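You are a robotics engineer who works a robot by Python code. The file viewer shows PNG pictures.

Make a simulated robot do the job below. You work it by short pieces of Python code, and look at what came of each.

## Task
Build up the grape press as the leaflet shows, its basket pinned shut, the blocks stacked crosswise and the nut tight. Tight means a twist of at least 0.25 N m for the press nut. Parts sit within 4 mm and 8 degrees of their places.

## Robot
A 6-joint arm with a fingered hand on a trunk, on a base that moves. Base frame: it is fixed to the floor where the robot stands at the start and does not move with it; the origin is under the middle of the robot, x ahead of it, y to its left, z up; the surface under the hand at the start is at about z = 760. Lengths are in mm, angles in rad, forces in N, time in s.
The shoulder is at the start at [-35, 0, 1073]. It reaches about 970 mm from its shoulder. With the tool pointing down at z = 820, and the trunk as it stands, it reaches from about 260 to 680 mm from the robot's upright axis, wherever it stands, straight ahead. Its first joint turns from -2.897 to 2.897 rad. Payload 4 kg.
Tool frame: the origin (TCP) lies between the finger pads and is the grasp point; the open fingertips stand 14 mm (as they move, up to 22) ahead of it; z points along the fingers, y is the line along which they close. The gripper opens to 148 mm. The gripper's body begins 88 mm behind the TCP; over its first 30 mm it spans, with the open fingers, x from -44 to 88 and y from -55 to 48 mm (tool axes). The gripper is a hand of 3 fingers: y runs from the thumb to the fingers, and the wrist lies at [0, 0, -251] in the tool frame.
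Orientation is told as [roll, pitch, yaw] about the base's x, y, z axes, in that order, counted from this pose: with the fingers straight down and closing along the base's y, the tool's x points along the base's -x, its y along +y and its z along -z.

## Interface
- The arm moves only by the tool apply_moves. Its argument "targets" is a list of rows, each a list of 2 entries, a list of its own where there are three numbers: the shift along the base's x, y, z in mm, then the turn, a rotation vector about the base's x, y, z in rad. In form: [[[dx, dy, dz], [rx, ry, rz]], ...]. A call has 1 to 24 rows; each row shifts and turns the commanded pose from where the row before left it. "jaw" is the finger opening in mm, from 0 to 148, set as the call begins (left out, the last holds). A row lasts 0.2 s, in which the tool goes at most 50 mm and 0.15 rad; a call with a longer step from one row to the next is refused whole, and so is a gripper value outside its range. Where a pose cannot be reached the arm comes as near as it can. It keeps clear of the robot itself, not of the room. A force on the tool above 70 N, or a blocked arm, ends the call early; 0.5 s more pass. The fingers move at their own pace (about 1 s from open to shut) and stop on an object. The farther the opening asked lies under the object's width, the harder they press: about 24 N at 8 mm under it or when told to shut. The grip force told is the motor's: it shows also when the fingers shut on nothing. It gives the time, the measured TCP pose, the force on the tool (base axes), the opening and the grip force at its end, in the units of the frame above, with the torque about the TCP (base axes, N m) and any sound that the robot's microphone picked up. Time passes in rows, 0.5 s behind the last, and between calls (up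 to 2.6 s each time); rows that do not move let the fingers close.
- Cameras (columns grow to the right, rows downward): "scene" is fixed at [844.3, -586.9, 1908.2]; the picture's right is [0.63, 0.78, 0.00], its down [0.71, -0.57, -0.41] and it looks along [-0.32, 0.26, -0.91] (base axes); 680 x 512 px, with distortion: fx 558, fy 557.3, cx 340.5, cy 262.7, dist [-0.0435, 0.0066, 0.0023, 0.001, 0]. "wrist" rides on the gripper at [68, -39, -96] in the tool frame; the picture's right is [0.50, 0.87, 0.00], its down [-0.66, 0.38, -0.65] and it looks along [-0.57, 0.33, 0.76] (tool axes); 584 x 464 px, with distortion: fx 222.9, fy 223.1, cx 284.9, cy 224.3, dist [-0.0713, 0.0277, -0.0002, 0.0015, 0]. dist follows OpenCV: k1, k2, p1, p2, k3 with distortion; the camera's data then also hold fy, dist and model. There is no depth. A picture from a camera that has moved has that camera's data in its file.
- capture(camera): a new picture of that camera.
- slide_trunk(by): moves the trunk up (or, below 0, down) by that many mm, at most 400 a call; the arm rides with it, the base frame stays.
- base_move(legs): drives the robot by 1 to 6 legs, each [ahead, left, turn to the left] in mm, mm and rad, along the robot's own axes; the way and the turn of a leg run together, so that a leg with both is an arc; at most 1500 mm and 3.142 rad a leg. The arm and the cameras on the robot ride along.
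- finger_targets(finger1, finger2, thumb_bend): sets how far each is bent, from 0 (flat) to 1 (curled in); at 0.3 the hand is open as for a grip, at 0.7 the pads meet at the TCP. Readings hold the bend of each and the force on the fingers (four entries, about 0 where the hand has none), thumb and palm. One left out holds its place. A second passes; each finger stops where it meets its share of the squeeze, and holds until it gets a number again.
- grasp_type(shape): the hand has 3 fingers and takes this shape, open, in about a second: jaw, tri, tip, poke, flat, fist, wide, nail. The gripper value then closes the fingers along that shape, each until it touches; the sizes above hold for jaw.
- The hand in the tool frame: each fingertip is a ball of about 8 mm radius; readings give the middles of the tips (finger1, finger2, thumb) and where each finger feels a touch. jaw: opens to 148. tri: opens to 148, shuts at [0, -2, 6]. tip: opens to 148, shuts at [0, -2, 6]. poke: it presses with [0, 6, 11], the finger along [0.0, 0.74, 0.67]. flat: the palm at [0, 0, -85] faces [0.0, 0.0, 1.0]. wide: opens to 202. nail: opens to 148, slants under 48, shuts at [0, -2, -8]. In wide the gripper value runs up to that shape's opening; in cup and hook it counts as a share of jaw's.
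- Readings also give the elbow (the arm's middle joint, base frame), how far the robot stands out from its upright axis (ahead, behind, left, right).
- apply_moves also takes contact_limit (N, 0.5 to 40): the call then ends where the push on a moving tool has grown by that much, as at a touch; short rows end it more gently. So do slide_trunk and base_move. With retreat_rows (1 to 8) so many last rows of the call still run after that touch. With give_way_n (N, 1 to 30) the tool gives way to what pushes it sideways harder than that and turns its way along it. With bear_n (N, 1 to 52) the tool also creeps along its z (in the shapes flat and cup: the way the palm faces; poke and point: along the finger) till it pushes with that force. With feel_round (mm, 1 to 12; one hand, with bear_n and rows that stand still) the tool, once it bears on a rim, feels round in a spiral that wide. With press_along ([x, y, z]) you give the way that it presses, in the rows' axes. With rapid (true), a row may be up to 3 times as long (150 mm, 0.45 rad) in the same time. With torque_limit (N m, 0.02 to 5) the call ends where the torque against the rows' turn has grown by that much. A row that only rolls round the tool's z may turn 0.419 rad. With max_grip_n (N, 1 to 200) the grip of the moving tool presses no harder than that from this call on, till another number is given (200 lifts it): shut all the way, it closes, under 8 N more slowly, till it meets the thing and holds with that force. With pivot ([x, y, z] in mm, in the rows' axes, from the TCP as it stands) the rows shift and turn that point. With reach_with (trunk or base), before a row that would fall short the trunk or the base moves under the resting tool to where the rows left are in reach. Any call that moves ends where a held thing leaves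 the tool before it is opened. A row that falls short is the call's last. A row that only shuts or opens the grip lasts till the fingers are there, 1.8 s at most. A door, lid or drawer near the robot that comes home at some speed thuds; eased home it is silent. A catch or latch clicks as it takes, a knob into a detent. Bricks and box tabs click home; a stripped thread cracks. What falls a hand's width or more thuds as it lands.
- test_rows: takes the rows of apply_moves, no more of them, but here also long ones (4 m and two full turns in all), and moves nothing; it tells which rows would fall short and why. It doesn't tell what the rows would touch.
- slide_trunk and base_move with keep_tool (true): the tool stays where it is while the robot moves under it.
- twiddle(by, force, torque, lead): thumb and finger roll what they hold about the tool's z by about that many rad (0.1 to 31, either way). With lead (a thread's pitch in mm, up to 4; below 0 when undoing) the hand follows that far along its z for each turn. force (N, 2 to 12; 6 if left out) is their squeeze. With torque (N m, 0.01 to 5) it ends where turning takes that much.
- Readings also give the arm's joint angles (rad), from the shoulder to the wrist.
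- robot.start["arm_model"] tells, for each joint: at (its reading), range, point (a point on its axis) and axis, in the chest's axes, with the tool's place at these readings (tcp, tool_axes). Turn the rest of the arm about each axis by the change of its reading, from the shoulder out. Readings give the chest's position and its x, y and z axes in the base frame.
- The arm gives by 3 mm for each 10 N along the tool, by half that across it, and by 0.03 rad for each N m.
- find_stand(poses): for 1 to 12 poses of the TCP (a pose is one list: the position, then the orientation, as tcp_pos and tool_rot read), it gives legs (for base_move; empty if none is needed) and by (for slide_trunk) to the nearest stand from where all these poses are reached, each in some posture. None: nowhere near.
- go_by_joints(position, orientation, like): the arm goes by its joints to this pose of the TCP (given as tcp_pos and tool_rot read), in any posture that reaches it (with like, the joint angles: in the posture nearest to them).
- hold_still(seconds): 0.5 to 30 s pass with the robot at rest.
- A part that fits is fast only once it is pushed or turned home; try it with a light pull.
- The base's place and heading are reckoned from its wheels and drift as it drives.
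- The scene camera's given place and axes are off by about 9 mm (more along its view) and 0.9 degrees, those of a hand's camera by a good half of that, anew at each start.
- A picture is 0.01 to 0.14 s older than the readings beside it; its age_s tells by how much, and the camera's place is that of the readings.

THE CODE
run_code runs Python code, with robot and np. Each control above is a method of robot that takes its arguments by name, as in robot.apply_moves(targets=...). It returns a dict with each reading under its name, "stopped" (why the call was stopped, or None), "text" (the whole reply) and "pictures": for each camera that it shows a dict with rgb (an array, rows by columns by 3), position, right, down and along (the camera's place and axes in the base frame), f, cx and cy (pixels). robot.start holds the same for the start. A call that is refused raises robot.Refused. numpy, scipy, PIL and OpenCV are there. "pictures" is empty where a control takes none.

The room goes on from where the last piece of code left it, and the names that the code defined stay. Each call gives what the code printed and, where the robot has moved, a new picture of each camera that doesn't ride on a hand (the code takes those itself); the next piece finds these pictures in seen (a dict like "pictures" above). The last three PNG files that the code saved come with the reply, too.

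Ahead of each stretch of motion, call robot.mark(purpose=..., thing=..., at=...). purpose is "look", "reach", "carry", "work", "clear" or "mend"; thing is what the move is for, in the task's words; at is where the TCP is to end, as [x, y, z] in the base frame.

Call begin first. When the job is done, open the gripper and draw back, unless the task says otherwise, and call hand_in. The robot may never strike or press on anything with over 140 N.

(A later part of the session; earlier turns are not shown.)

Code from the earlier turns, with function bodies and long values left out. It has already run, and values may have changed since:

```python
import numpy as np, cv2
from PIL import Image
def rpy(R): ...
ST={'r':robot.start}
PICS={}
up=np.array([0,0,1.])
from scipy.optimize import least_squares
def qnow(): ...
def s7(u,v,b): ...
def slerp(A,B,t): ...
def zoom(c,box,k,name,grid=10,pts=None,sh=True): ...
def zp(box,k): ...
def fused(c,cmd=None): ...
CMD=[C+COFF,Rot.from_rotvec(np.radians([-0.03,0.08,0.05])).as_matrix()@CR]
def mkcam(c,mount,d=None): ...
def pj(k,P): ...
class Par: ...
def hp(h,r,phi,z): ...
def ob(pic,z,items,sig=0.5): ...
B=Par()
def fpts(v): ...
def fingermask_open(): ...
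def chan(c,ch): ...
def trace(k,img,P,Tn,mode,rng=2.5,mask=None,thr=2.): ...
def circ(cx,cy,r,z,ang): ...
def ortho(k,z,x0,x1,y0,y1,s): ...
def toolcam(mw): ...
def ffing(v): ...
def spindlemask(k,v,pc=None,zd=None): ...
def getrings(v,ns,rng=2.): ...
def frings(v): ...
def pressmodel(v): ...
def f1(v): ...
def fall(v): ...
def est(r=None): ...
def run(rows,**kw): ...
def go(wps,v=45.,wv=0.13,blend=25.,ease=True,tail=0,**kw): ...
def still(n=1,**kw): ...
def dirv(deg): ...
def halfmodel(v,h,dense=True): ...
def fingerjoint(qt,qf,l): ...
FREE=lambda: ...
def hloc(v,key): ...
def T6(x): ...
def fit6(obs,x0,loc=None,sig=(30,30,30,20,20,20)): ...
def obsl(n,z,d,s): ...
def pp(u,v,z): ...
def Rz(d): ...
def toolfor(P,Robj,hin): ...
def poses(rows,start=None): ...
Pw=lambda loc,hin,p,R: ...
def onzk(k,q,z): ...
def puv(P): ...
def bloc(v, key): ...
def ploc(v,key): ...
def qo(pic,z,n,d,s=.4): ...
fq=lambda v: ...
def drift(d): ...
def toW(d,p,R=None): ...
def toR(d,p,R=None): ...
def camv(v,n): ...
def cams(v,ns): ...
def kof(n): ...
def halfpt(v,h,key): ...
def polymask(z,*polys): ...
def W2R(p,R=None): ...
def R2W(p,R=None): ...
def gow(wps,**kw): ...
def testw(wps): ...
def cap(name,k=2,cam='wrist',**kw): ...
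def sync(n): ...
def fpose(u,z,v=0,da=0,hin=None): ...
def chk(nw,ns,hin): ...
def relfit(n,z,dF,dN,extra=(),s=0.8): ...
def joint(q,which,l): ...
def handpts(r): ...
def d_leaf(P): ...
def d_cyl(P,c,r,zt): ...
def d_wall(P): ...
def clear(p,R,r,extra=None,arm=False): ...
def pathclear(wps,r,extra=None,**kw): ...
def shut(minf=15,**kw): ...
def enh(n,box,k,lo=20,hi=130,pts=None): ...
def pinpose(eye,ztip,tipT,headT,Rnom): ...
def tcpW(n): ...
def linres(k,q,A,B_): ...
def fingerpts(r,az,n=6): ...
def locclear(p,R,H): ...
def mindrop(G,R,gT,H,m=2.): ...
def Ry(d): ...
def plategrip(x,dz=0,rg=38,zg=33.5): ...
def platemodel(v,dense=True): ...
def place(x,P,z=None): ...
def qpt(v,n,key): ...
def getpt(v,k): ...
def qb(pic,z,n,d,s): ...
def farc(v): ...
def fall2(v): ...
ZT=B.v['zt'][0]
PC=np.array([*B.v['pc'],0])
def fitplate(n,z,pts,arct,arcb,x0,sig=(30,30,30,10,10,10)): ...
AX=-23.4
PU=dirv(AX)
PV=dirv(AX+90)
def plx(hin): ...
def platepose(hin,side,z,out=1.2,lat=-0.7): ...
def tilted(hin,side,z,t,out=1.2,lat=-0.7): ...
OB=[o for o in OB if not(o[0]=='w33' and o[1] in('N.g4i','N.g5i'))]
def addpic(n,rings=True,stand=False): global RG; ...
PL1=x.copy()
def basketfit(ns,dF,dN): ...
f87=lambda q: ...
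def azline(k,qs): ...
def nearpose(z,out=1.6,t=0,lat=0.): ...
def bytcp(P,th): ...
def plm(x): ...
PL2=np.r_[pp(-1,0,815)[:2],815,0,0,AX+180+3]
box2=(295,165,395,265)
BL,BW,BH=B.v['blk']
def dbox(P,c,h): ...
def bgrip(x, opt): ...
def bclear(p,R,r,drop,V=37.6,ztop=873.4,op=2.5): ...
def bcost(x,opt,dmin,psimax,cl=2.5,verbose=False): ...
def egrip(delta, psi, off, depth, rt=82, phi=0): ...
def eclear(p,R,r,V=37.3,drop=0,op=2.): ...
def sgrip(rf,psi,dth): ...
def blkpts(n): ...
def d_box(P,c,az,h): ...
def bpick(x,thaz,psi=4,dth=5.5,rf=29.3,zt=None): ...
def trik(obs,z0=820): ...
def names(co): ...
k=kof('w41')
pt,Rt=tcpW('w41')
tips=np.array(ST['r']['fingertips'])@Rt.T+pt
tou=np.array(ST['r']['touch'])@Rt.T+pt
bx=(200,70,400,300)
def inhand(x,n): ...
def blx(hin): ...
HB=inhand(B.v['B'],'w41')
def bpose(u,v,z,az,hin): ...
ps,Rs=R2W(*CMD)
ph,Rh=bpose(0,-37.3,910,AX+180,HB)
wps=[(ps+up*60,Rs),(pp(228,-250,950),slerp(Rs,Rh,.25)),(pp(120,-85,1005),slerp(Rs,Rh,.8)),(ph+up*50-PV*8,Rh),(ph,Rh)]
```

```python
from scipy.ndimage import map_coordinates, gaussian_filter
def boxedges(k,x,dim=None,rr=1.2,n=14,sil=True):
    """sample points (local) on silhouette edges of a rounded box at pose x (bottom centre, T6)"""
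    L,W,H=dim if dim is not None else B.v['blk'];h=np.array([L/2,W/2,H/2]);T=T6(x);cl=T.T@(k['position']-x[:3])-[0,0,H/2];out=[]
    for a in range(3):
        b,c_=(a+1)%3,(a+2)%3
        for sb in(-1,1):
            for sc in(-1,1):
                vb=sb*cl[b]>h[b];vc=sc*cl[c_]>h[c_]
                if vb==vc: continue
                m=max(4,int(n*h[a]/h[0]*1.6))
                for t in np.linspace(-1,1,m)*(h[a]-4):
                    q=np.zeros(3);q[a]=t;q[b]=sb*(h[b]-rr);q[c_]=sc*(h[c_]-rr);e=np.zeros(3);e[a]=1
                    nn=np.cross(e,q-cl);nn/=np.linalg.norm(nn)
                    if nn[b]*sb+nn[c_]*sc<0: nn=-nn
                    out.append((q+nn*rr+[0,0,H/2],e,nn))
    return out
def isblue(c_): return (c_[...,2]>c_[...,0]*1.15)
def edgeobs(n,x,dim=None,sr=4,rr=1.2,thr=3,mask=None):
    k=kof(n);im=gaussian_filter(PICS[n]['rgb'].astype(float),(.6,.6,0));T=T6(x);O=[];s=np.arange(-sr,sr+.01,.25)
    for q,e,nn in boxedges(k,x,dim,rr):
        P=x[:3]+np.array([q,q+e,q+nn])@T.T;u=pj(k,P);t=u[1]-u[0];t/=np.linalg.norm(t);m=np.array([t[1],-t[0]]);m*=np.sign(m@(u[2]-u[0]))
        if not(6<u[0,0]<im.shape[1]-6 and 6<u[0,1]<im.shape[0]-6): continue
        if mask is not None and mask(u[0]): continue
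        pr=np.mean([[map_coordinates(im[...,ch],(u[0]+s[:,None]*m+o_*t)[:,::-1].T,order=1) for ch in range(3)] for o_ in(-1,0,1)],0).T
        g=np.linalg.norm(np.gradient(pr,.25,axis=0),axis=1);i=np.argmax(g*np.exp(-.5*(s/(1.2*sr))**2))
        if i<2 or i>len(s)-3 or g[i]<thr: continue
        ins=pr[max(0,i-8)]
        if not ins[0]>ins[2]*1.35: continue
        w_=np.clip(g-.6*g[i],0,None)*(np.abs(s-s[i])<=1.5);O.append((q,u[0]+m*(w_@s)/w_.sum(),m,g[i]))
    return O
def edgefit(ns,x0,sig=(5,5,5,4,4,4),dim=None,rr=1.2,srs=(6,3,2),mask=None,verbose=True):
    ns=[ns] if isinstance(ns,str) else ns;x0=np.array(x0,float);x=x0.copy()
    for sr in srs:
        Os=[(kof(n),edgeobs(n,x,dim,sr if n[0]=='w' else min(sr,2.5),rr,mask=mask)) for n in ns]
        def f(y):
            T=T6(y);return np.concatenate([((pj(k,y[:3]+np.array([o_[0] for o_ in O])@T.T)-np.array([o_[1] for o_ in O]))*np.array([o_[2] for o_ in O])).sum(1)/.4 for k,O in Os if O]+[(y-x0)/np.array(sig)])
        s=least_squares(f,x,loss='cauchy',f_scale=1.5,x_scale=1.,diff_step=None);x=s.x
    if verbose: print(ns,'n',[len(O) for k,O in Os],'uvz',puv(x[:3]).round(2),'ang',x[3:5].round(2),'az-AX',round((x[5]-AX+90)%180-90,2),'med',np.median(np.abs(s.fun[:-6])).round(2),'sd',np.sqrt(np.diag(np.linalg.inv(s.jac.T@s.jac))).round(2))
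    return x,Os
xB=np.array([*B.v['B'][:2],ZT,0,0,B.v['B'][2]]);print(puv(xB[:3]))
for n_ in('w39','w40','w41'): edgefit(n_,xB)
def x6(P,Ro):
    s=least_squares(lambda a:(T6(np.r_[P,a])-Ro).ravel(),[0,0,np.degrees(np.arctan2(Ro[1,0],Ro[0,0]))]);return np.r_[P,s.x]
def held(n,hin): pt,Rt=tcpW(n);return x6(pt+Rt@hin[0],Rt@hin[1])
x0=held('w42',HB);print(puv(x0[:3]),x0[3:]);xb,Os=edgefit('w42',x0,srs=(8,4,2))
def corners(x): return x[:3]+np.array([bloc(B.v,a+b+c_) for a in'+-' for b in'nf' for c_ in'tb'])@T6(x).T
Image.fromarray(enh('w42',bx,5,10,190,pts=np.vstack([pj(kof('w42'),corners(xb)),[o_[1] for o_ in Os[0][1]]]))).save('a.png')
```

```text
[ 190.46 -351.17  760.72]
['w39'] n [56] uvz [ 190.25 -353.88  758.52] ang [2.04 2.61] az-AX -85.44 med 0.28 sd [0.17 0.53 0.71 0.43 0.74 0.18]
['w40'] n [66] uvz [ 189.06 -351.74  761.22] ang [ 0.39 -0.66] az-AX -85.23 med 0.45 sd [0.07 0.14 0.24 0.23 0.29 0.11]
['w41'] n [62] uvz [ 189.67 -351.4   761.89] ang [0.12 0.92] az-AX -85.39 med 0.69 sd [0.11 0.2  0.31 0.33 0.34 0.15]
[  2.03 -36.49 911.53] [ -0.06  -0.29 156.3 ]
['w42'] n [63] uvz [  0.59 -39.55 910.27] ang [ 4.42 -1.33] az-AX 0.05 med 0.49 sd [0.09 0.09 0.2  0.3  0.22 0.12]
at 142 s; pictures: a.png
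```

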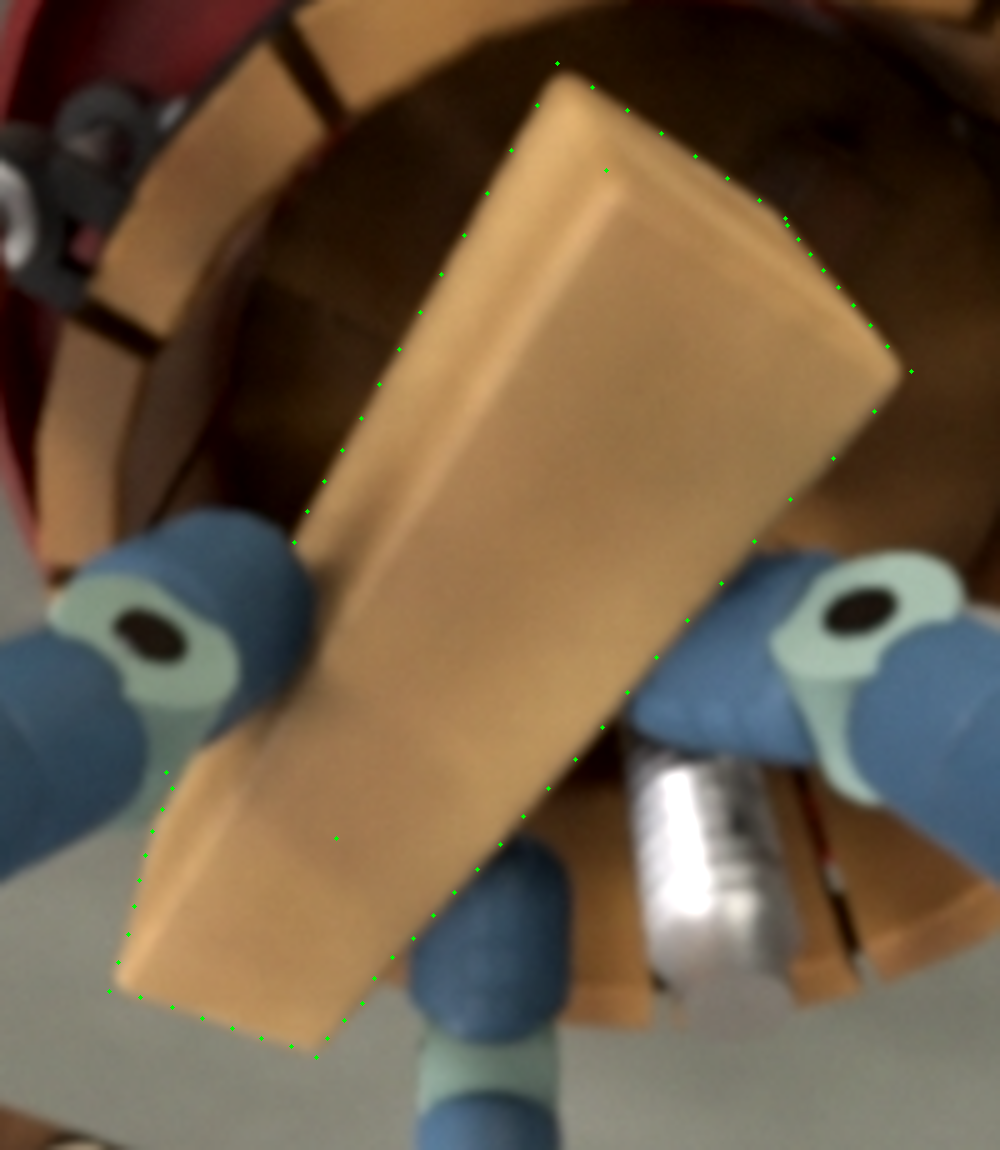

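```python
def fitdims(ns,x0,rr=1.5):
    y=np.r_[x0[0],x0[1],x0[5],B.v['blk'],np.zeros(3*len(ns))];y0=y.copy()
    for sr in(4,2,2):
        x=np.array([y[0],y[1],ZT,0,0,y[2]]);Os=[edgeobs(n,x+np.r_[y[6+3*i:9+3*i],0,0,0],y[3:6],sr,rr) for i,n in enumerate(ns)];d0=y[3:6].copy()
        def f(y):
            out=[]
            for i,(n,O) in enumerate(zip(ns,Os)):
                Q=np.array([o_[0] for o_ in O])*y[3:6]/d0;out.append(((pj(kof(n),np.r_[y[:2],ZT]+y[6+3*i:9+3*i]+Q@Rz(y[2]).T)-np.array([o_[1] for o_ in O]))*np.array([o_[2] for o_ in O])).sum(1)/.5)
            return np.concatenate(out+[y[6:]/.4,(y[3:6]-y0[3:6])/1.])
        s=least_squares(f,y,loss='cauchy',f_scale=1.5);y=s.x
    print(rr,y.round(2),np.median(np.abs(s.fun)).round(2));return y
for rr in(0.5,1.5,2.5): yB=fitdims(['w39','w40','w41'],xB,rr)
```

```text
0.5 [ 421.29 -599.43   71.41  110.29   29.69   40.97    0.34   -0.15   -0.12   -0.39    0.33   -0.03    0.02   -0.12    0.61] 0.45
1.5 [ 421.32 -599.46   71.42  110.67   29.94   41.28    0.33   -0.21   -0.12   -0.39    0.3    -0.01    0.02   -0.05    0.69] 0.53
2.5 [ 421.34 -598.97   71.4   110.15   29.88   42.41    0.25   -0.56   -0.11   -0.36    0.43    0.01    0.05    0.02    0.63] 0.46
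at 142 s; pictures: none, as the robot has not moved
```

```python
B.v['blk']=np.array([110.2,29.9,41.7]);BL,BW,BH=B.v['blk']
for n_ in('w40','w41'): edgefit(n_,xB,rr=1.8)
xb,Os=edgefit('w42',xb,rr=1.8,srs=(3,2))
def basketpts():
    o_=[]
    for h in'FN':
        for key in sorted(set(o[1].split(':')[1] for o in OB if o[1][:2] in('F:','N:'))): 
            try: o_.append(halfpt(B.v,h,key))
            except Exception: pass
    a_=np.radians(np.arange(0,360,30));o_+=list(np.c_[PC[0]+6.3*np.cos(a_),PC[1]+6.3*np.sin(a_),np.full(12,968.5)])
    a_=np.radians(np.arange(0,360,6));o_+=list(np.c_[PC[0]+80.5*np.cos(a_),PC[1]+80.5*np.sin(a_),np.full(60,899.5)])
    return np.array(o_)
BP=basketpts();print(len(BP))
Image.fromarray(enh('w42',(140,10,500,300),4,10,190,pts=pj(kof('w42'),BP))).save('a.png')
Image.fromarray(enh('s42',box2,9,10,190,pts=pj(kof('s42'),np.vstack([corners(xb)])))).save('b.png')
```

```text
['w40'] n [71] uvz [ 189.37 -351.48  760.65] ang [0.18 0.34] az-AX -85.26 med 0.64 sd [0.08 0.2  0.3  0.27 0.35 0.11]
['w41'] n [64] uvz [ 190.05 -351.94  761.18] ang [-0.05  0.78] az-AX -85.32 med 0.69 sd [0.11 0.2  0.31 0.32 0.34 0.15]
['w42'] n [62] uvz [  1.27 -39.26 909.4 ] ang [ 4.46 -1.33] az-AX 0.08 med 0.55 sd [0.09 0.1  0.21 0.32 0.23 0.12]
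72
at 142 s; pictures: a.png, b.png
```

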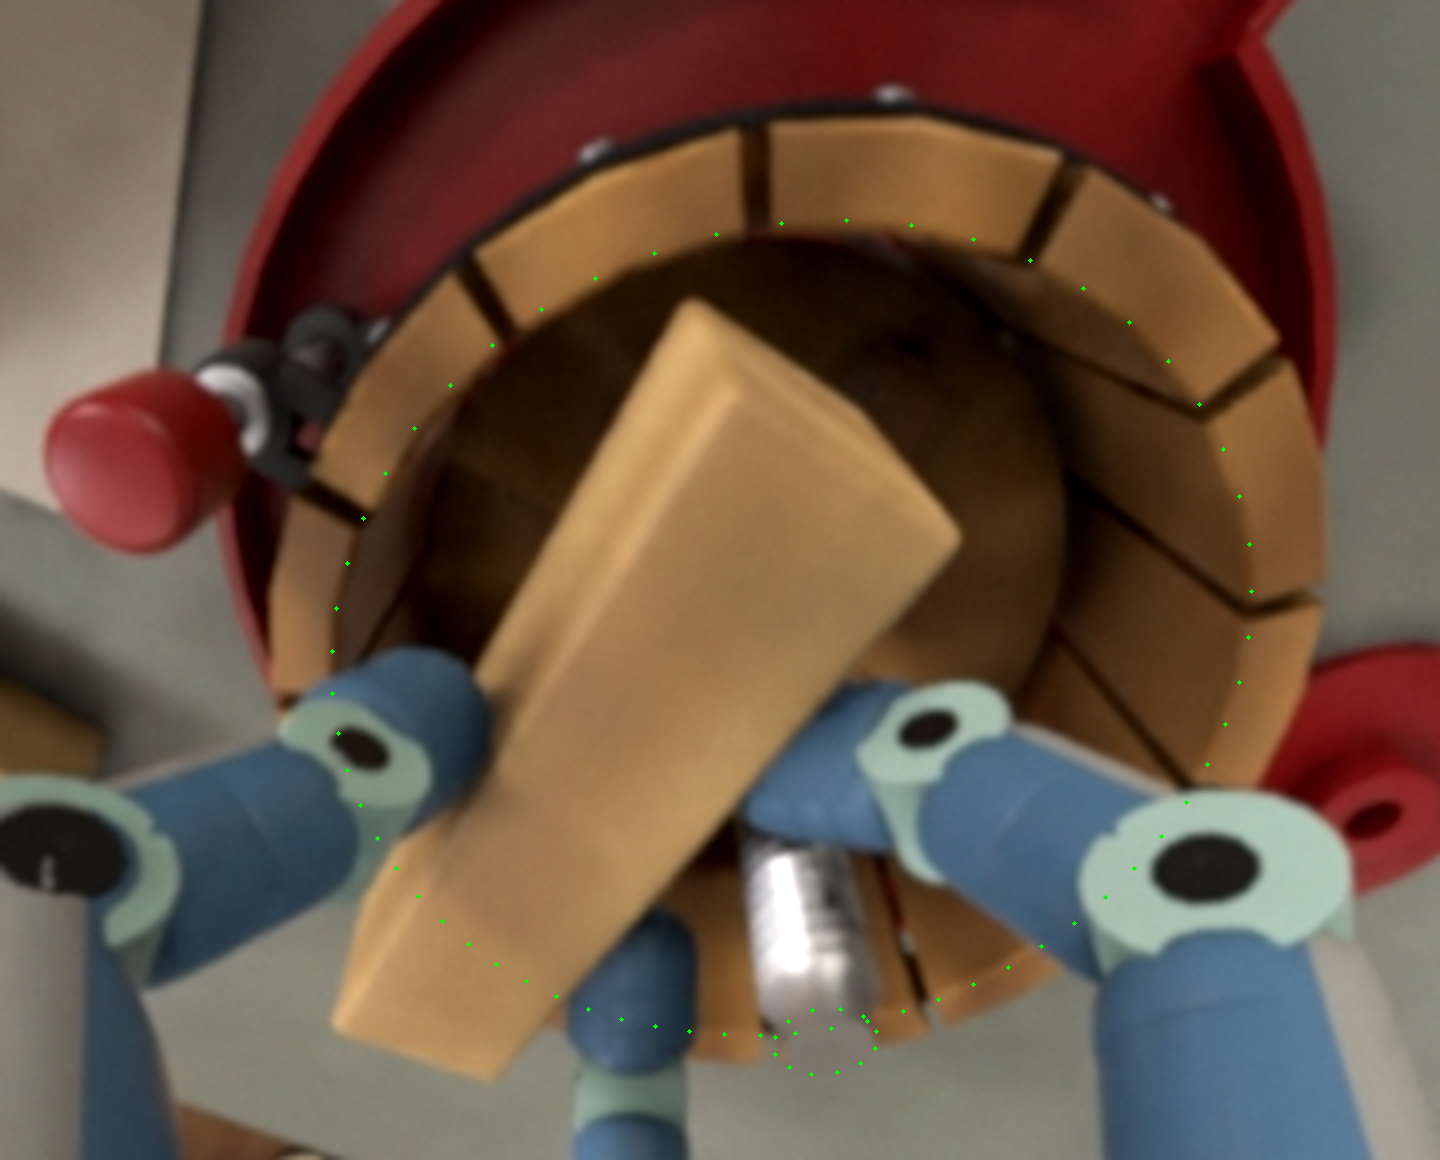

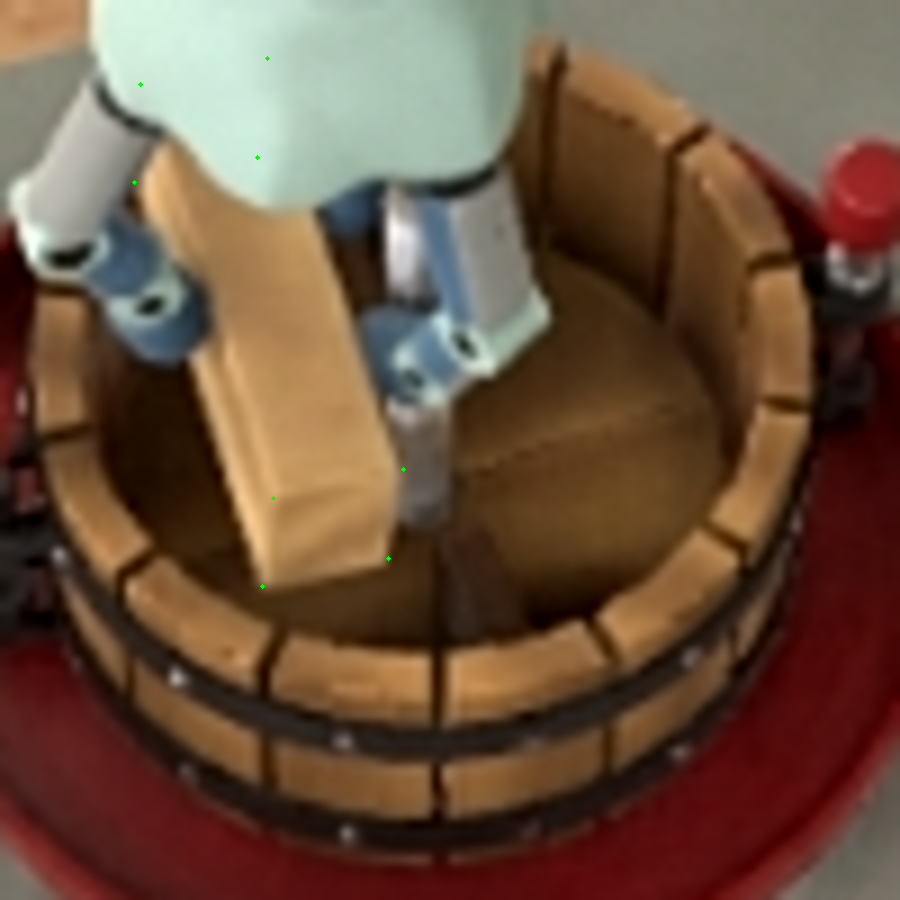

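```python
def inhand6(x,n): pt,Rt=tcpW(n);return Rt.T@(x[:3]-pt),Rt.T@T6(x)
HB=inhand6(xb-np.r_[0,0,0,0,.4,0],'w42');print(HB)
def bpose(u,v,z,az,hin,rho=0): return toolfor(pp(u,v,z),T6([0,0,0,rho,0,az]),hin)
for rho in(0,1.5,3):
  for z_ in(856,854,852,850):
    q_=bpose(0,-37.3-rho*.18,z_,AX+180,HB,rho);print(rho,round(z_-831.7,1),q_[0],{k_:round(v_,1) for k_,v_ in clear(*q_,30).items() if k_ in('wall','spindle')},{k_:round(v_,1) for k_,v_ in clear(*q_,[24,24,27.5]).items() if k_ in('wall','spindle')})
```

```text
(array([ 1.09, -7.93, 40.5 ]), array([[ 1.  , -0.01, -0.03],
       [-0.01, -1.  ,  0.01],
       [-0.03, -0.01, -1.  ]]))
0 24.3 [ 374.84 -228.41  896.59] {'spindle': 11.7, 'wall': 3.0} {'spindle': 11.0, 'wall': 4.9}
0 22.3 [ 374.84 -228.41  894.59] {'spindle': 9.7, 'wall': 1.8} {'spindle': 9.7, 'wall': 3.9}
0 20.3 [ 374.84 -228.41  892.59] {'spindle': 7.7, 'wall': 0.8} {'spindle': 7.7, 'wall': 3.1}
0 18.3 [ 374.84 -228.41  890.59] {'spindle': 5.7, 'wall': 0.3} {'spindle': 5.7, 'wall': 2.3}
1.5 24.3 [ 375.16 -227.68  896.38] {'spindle': 10.7, 'wall': 4.4} {'spindle': 10.6, 'wall': 6.3}
1.5 22.3 [ 375.16 -227.68  894.38] {'spindle': 8.7, 'wall': 3.2} {'spindle': 8.7, 'wall': 5.2}
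1.5 20.3 [ 375.16 -227.68  892.38] {'spindle': 6.7, 'wall': 2.2} {'spindle': 6.7, 'wall': 4.4}
1.5 18.3 [ 375.16 -227.68  890.38] {'spindle': 4.7, 'wall': 1.5} {'spindle': 4.7, 'wall': 3.8}
3 24.3 [ 375.47 -226.96  896.14] {'spindle': 9.8, 'wall': 5.8} {'spindle': 9.8, 'wall': 7.6}
3 22.3 [ 375.47 -226.96  894.14] {'spindle': 7.8, 'wall': 4.6} {'spindle': 7.8, 'wall': 6.5}
3 20.3 [ 375.47 -226.96  892.14] {'spindle': 5.8, 'wall': 3.5} {'spindle': 5.8, 'wall': 5.7}
3 18.3 [ 375.47 -226.96  890.14] {'spindle': 3.8, 'wall': 2.8} {'spindle': 3.8, 'wall': 5.1}
at 142 s; pictures: none, as the robot has not moved
```

```python
sync('w42')
w1=bpose(0,-37.4,897,AX+180,HB,2.5);w2=bpose(0,-37.5,849.5,AX+180,HB,2)
r=gow([w1,w2],v=10,blend=8,ease=False,contact_limit=2.)
cap('w43');cap('s43',3,'scene',save=False)
xb,Os=edgefit('w43',held('w43',HB),rr=1.8,srs=(3,2));print(puv(held('w43',HB)[:3]),clear(*tcpW('w43'),30))
```

```text
t 144.8 stop None pos [373.7, -228.9, 889.4] rpy° [ -1.6  -2.1 -23.4] F [0.0, -0.5, -0.6] M [0.04, 0.0, 0.0] gap 37.9 ff 5.6
   q [-0.168, 0.161, 0.0, 2.269, -0.141, 0.534, -0.864] tips [[19.6, 14.0, 5.2], [-18.4, 13.4, 4.8], [0.1, -27.6, 5.7]] fF [3.1, 3.0, 0.1, 0.0, 6.2, 0.0] base [42.6, -281.8, 0.009]
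    ['touch: [[18.9, 7.9, 5.3], [-19.0, 7.7, 3.9], [-0.5, -21.9, 4.7]]', "joints allow a turn about the tool's z of: [3.84, -2.094]"]
   est [ 373.11 -228.16  888.73] est-cmd [-2.07 -1.49 -0.78] [-0.27, -0.31, 0.17]
w43 fused [ 373.23 -227.77  888.69] [-1.58, -2.06, -23.4] -cmd [-1.95 -1.1  -0.81]
['w43'] n [55] uvz [ -0.72 -39.87 849.  ] ang [2.97 1.18] az-AX 0.05 med 0.69 sd [0.13 0.13 0.24 0.35 0.27 0.18]
[ -1.08 -39.35 848.7 ] {'leaf': 75.76348192990638, 'spindle': 3.2469984364970514, 'wall': 0.07623076884200408, 'pins': 4.83909371206874, 'pillar': 578.006927993687, 'rack': 262.09949976603883}
at 145 s; pictures: scene, w43.png
```

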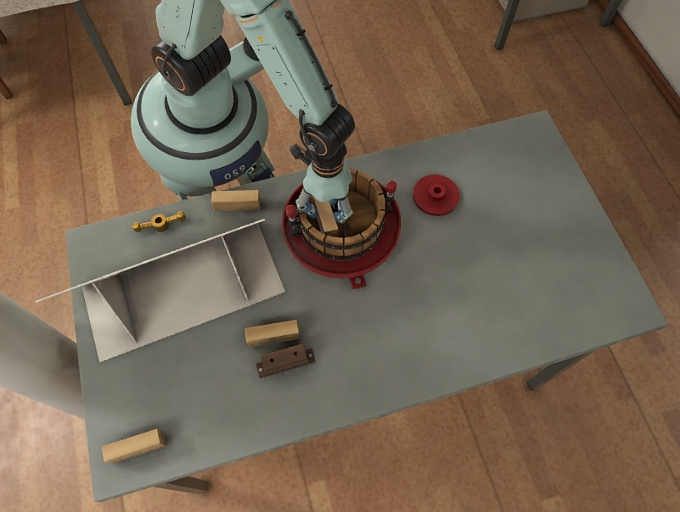

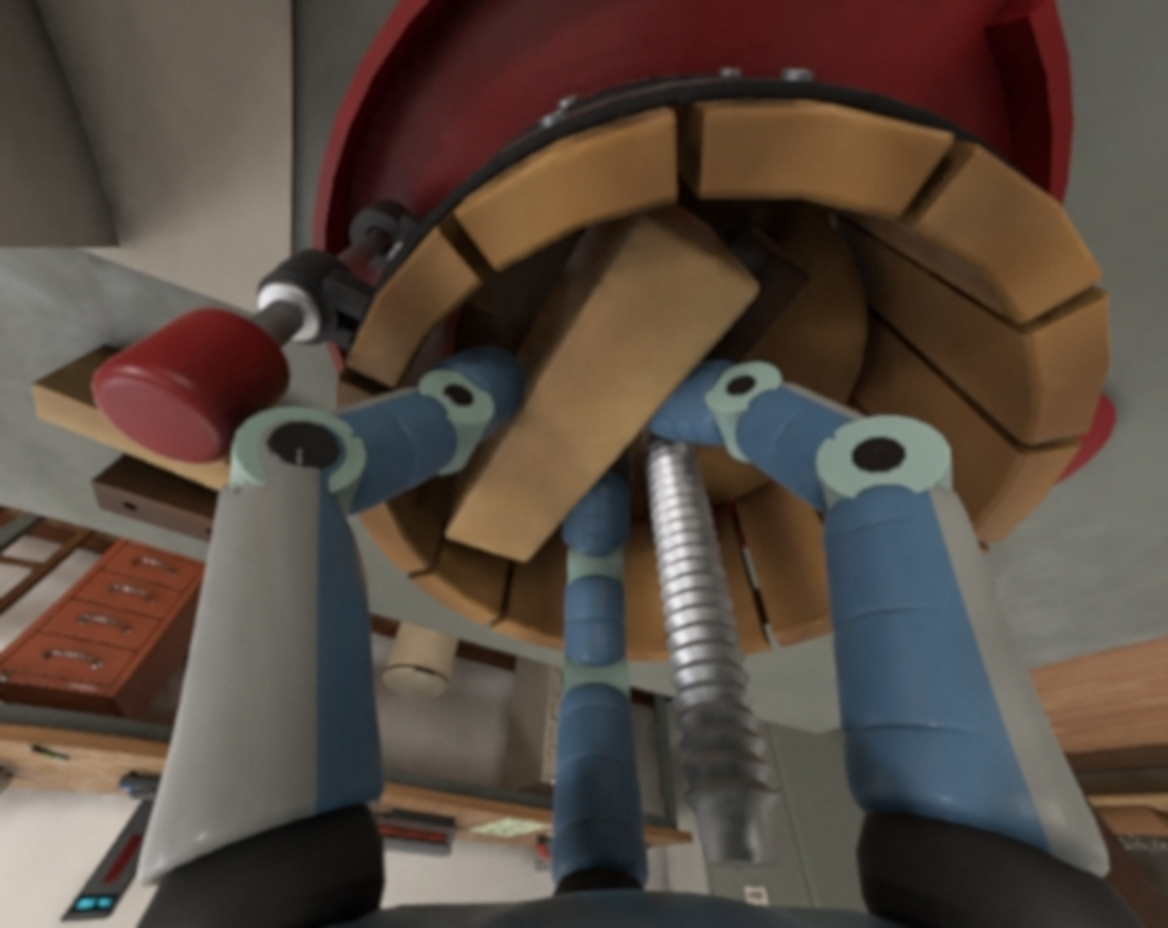

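```python
def spl(z0=840,z1=968.5):
    return np.array([[PC[0],PC[1],z_] for z_ in np.linspace(z0,z1,14)])
Image.fromarray(enh('w43',(150,30,570,450),3,10,190,pts=pj(kof('w43'),np.vstack([BP,spl(),corners(xb)])))).save('a.png')
```

```text
at 145 s; pictures: a.png
```

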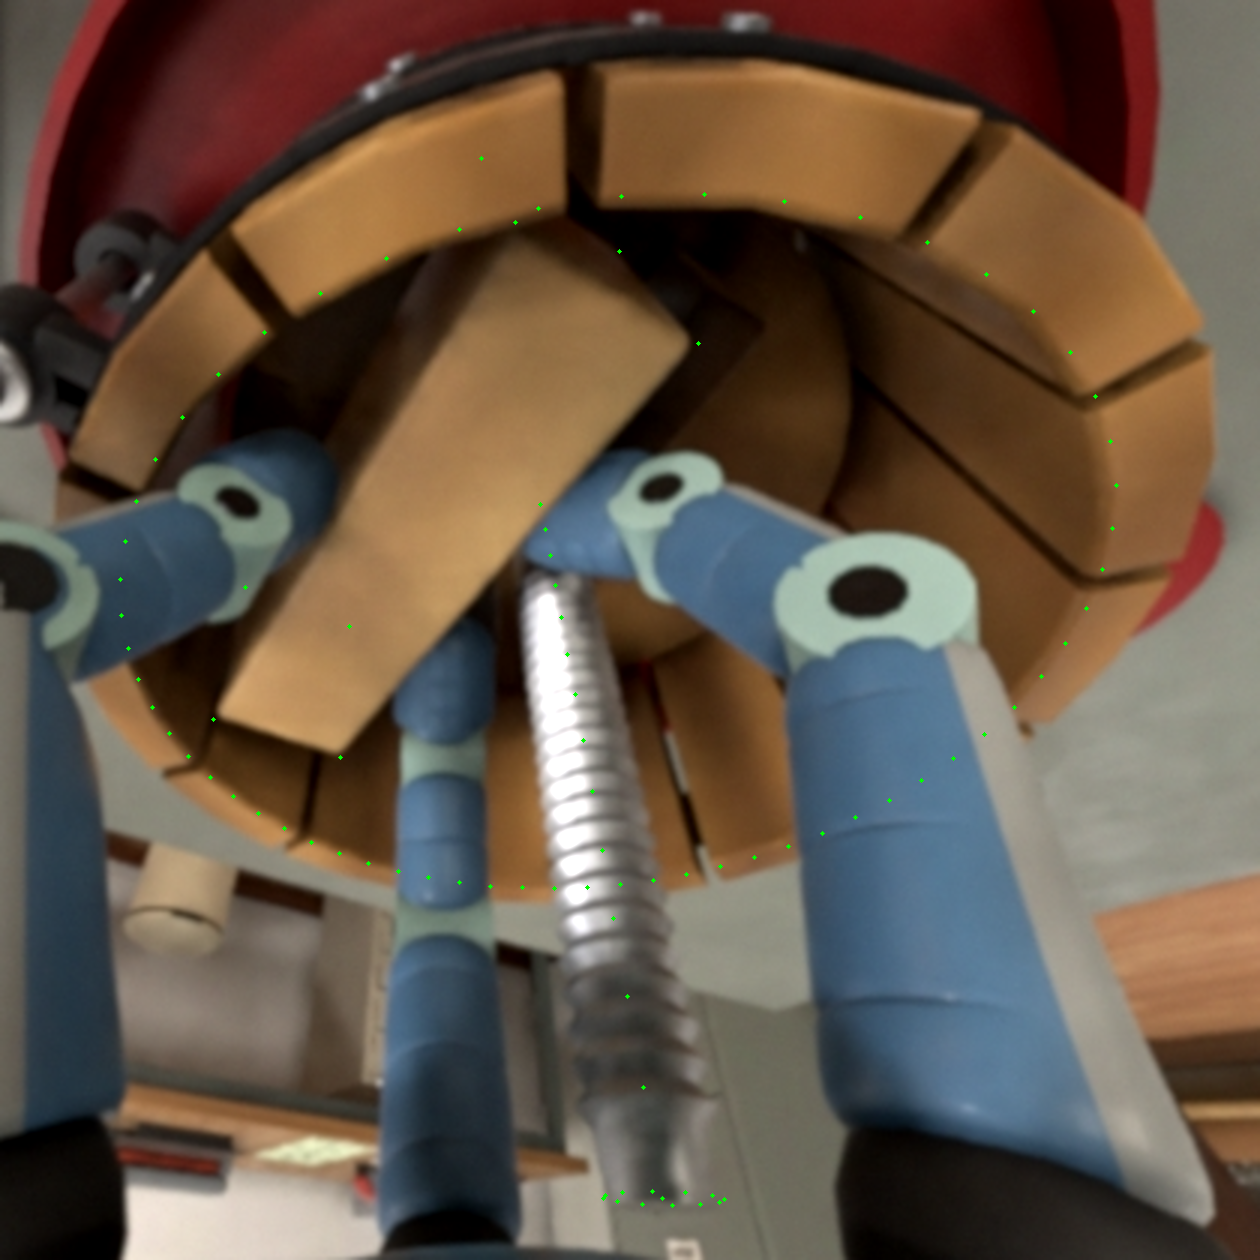

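```python
d_=PU*0.9+PV*2.4
r=run([[d_.tolist(),[0,0,0]]])
cap('w44',save=False)
xb,Os=edgefit('w44',held('w44',HB),rr=1.8,srs=(3,2));print(puv(held('w44',HB)[:3]),clear(*tcpW('w44'),30))
```

```text
t 145.5 stop None pos [376.6, -226.0, 889.7] rpy° [ -1.6  -2.1 -23.4] F [1.0, 0.6, -1.5] M [0.03, 0.0, 0.0] gap 37.9 ff 5.5
   q [-0.171, 0.164, 0.0, 2.26, -0.143, 0.539, -0.86] tips [[19.6, 14.0, 5.2], [-18.4, 13.4, 4.8], [0.1, -27.6, 5.7]] fF [3.1, 3.1, 0.0, 0.0, 6.1, 0.0] base [42.6, -281.8, 0.009]
    ['touch: [[18.9, 8.0, 5.1], [-18.7, 8.0, 4.4], [-0.7, -21.8, 6.0]]', "joints allow a turn about the tool's z of: [3.84, -2.094]"]
   est [ 375.94 -225.97  889.29] est-cmd [-1.02 -1.15 -0.21] [-0.29, -0.36, 0.17]
w44 fused [ 376.32 -225.66  889.31] [-1.62, -2.11, -23.41] -cmd [-0.91 -1.2  -0.28]
['w44'] n [56] uvz [  1.24 -36.84 849.75] ang [3.04 1.04] az-AX 0.21 med 0.56 sd [0.11 0.13 0.23 0.36 0.28 0.17]
[  0.96 -36.23 849.33] {'leaf': 78.65145434579934, 'spindle': 3.7744840837754055, 'wall': 3.3417869248187184, 'pins': 7.775288830838587, 'pillar': 580.9276912233795, 'rack': 262.29715275451554}
at 145 s; pictures: scene
```

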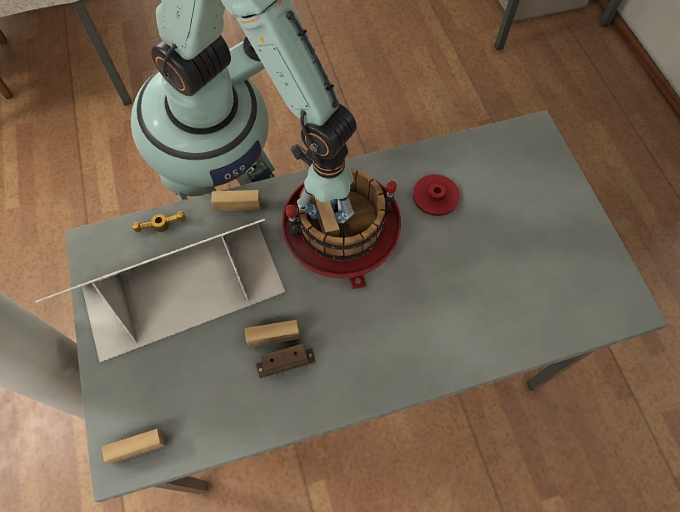

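```python
robot.mark(purpose='clear',thing='first block',at=(CMD[0]+up*110).tolist())
r=still(1,jaw=44)
cap('w45');cap('s45',3,'scene',save=False)
x0=np.r_[pp(1,-36.5,831.7),0,0,AX+180]
xb1,Os=edgefit('w45',x0,rr=1.8,srs=(6,3,2),sig=(5,5,1,1,1,4))
Image.fromarray(enh('w45',bx,5,5,130,pts=np.vstack([pj(kof('w45'),corners(xb1)),[o_[1] for o_ in Os[0][1]]]))).save('a.png')
```

```text
t 146.6 stop None pos [376.6, -226.0, 889.5] rpy° [ -1.6  -2.1 -23.4] F [-0.4, 0.0, -0.8] M [-0.01, 0.02, 0.01] gap 44.9 ff 0.0
   q [-0.171, 0.164, 0.0, 2.26, -0.143, 0.539, -0.86] tips [[23.1, 15.0, 4.5], [-22.8, 15.3, 5.5], [-0.2, -29.9, 6.5]] fF [0.0, 0.0, 0.1, 0.0, 0.0, 0.0] base [42.6, -281.8, 0.009]
    ['mean force: [-0.12, 0.06, -0.49]', "joints allow a turn about the tool's z of: [3.84, -2.094]"]
   est [ 375.94 -225.97  889.18] est-cmd [-1.02 -1.15 -0.33] [-0.29, -0.36, 0.17]
w45 fused [ 376.31 -225.64  889.22] [-1.61, -2.11, -23.42] -cmd [-0.93 -1.17 -0.41]
['w45'] n [58] uvz [  1.35 -33.98 836.31] ang [-0.02 -0.12] az-AX 0.36 med 0.57 sd [0.13 0.1  0.24 0.27 0.26 0.12]
at 147 s; pictures: scene, w45.png, a.png
```

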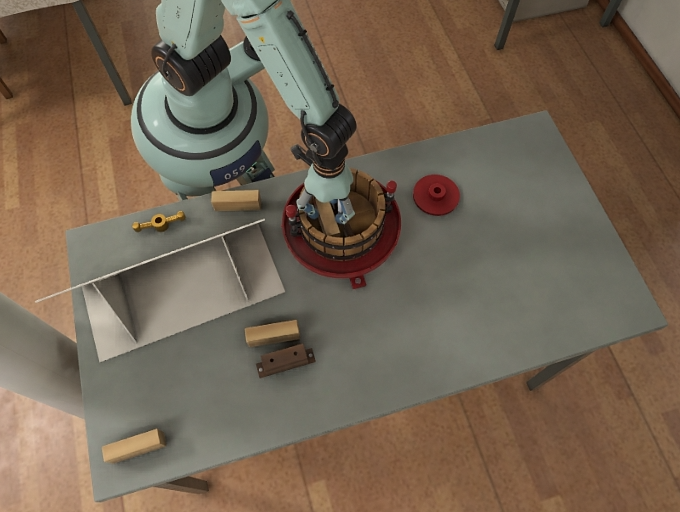

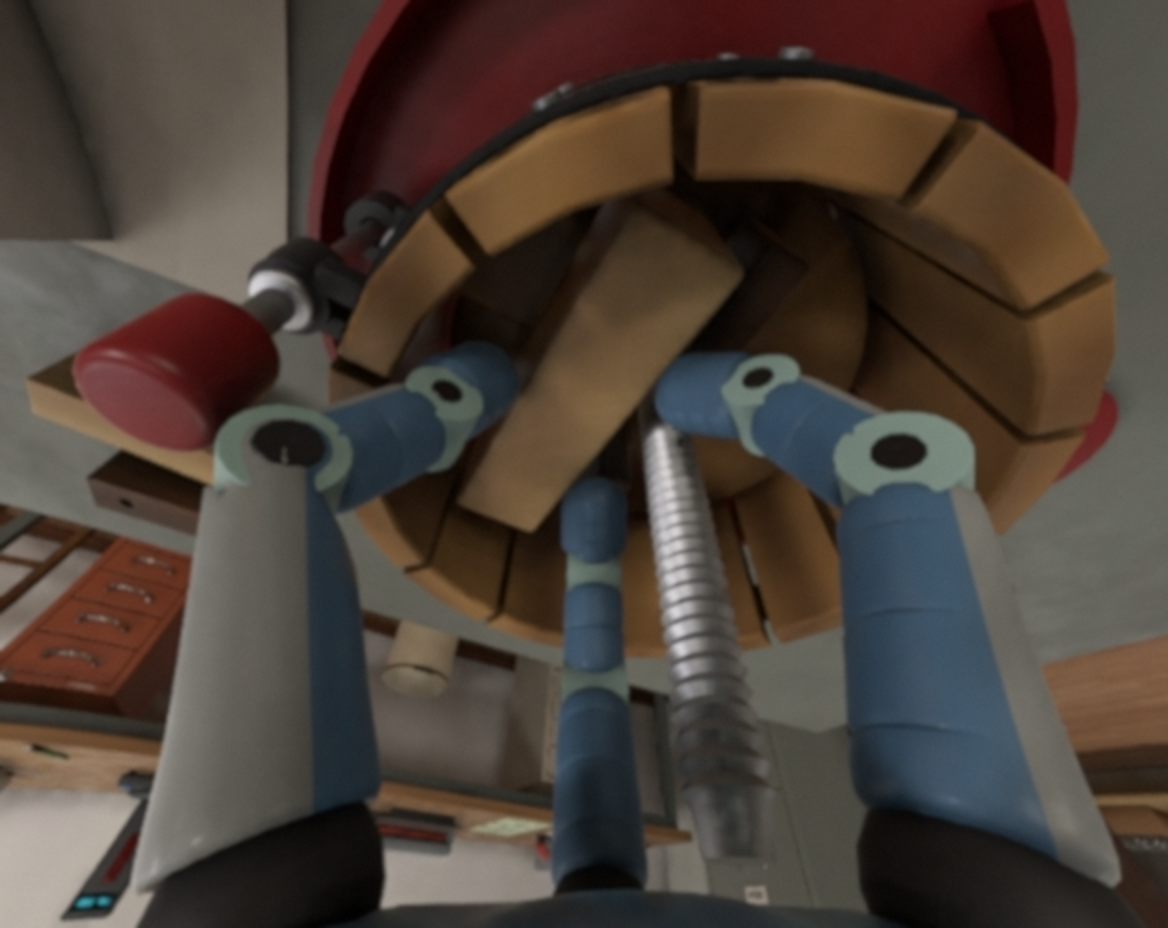

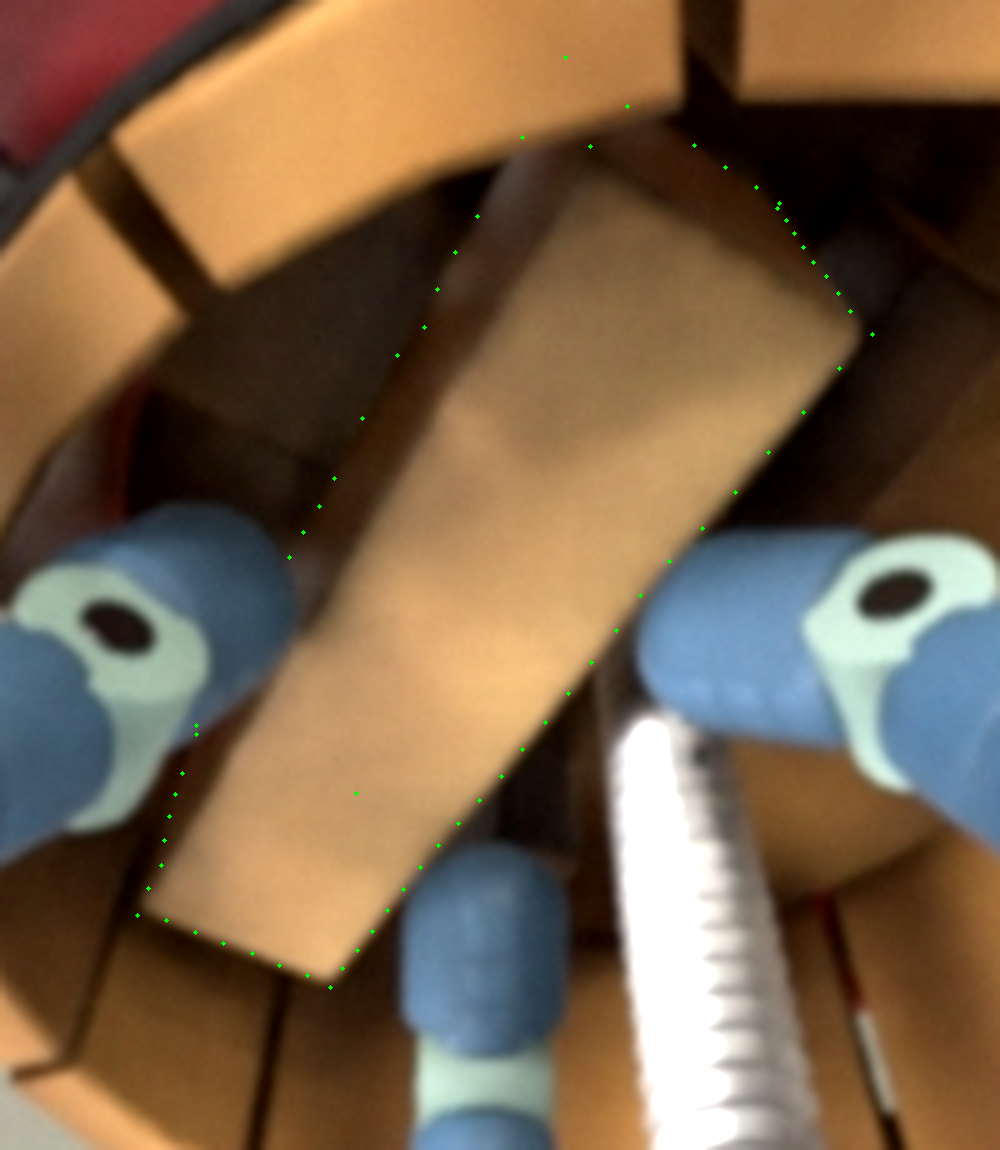

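```python
xb1,Os=edgefit('w45',xb1,rr=1.8,srs=(3,2),sig=(5,5,10,1,1,4))
Pm=np.vstack([plm(PL2),plm(PL1)])
Image.fromarray(np.hstack([enh('s45',(305,185,375,255),11,10,170),enh('s45',(305,185,375,255),11,10,170,pts=pj(kof('s45'),np.vstack([corners(xb1),Pm])))])).save('b.png')
Image.fromarray(enh('w45',(300,70,480,290),6,0,90,pts=pj(kof('w45'),Pm))).save('a.png')
Image.fromarray(enh('w42',(230,50,440,230),6,0,80,pts=pj(kof('w42'),Pm))).save('c.png')
```

```text
['w45'] n [59] uvz [  1.34 -33.95 836.34] ang [-0.08 -0.14] az-AX 0.37 med 0.6 sd [0.13 0.1  0.24 0.27 0.26 0.13]
at 147 s; pictures: b.png, a.png, c.png
```

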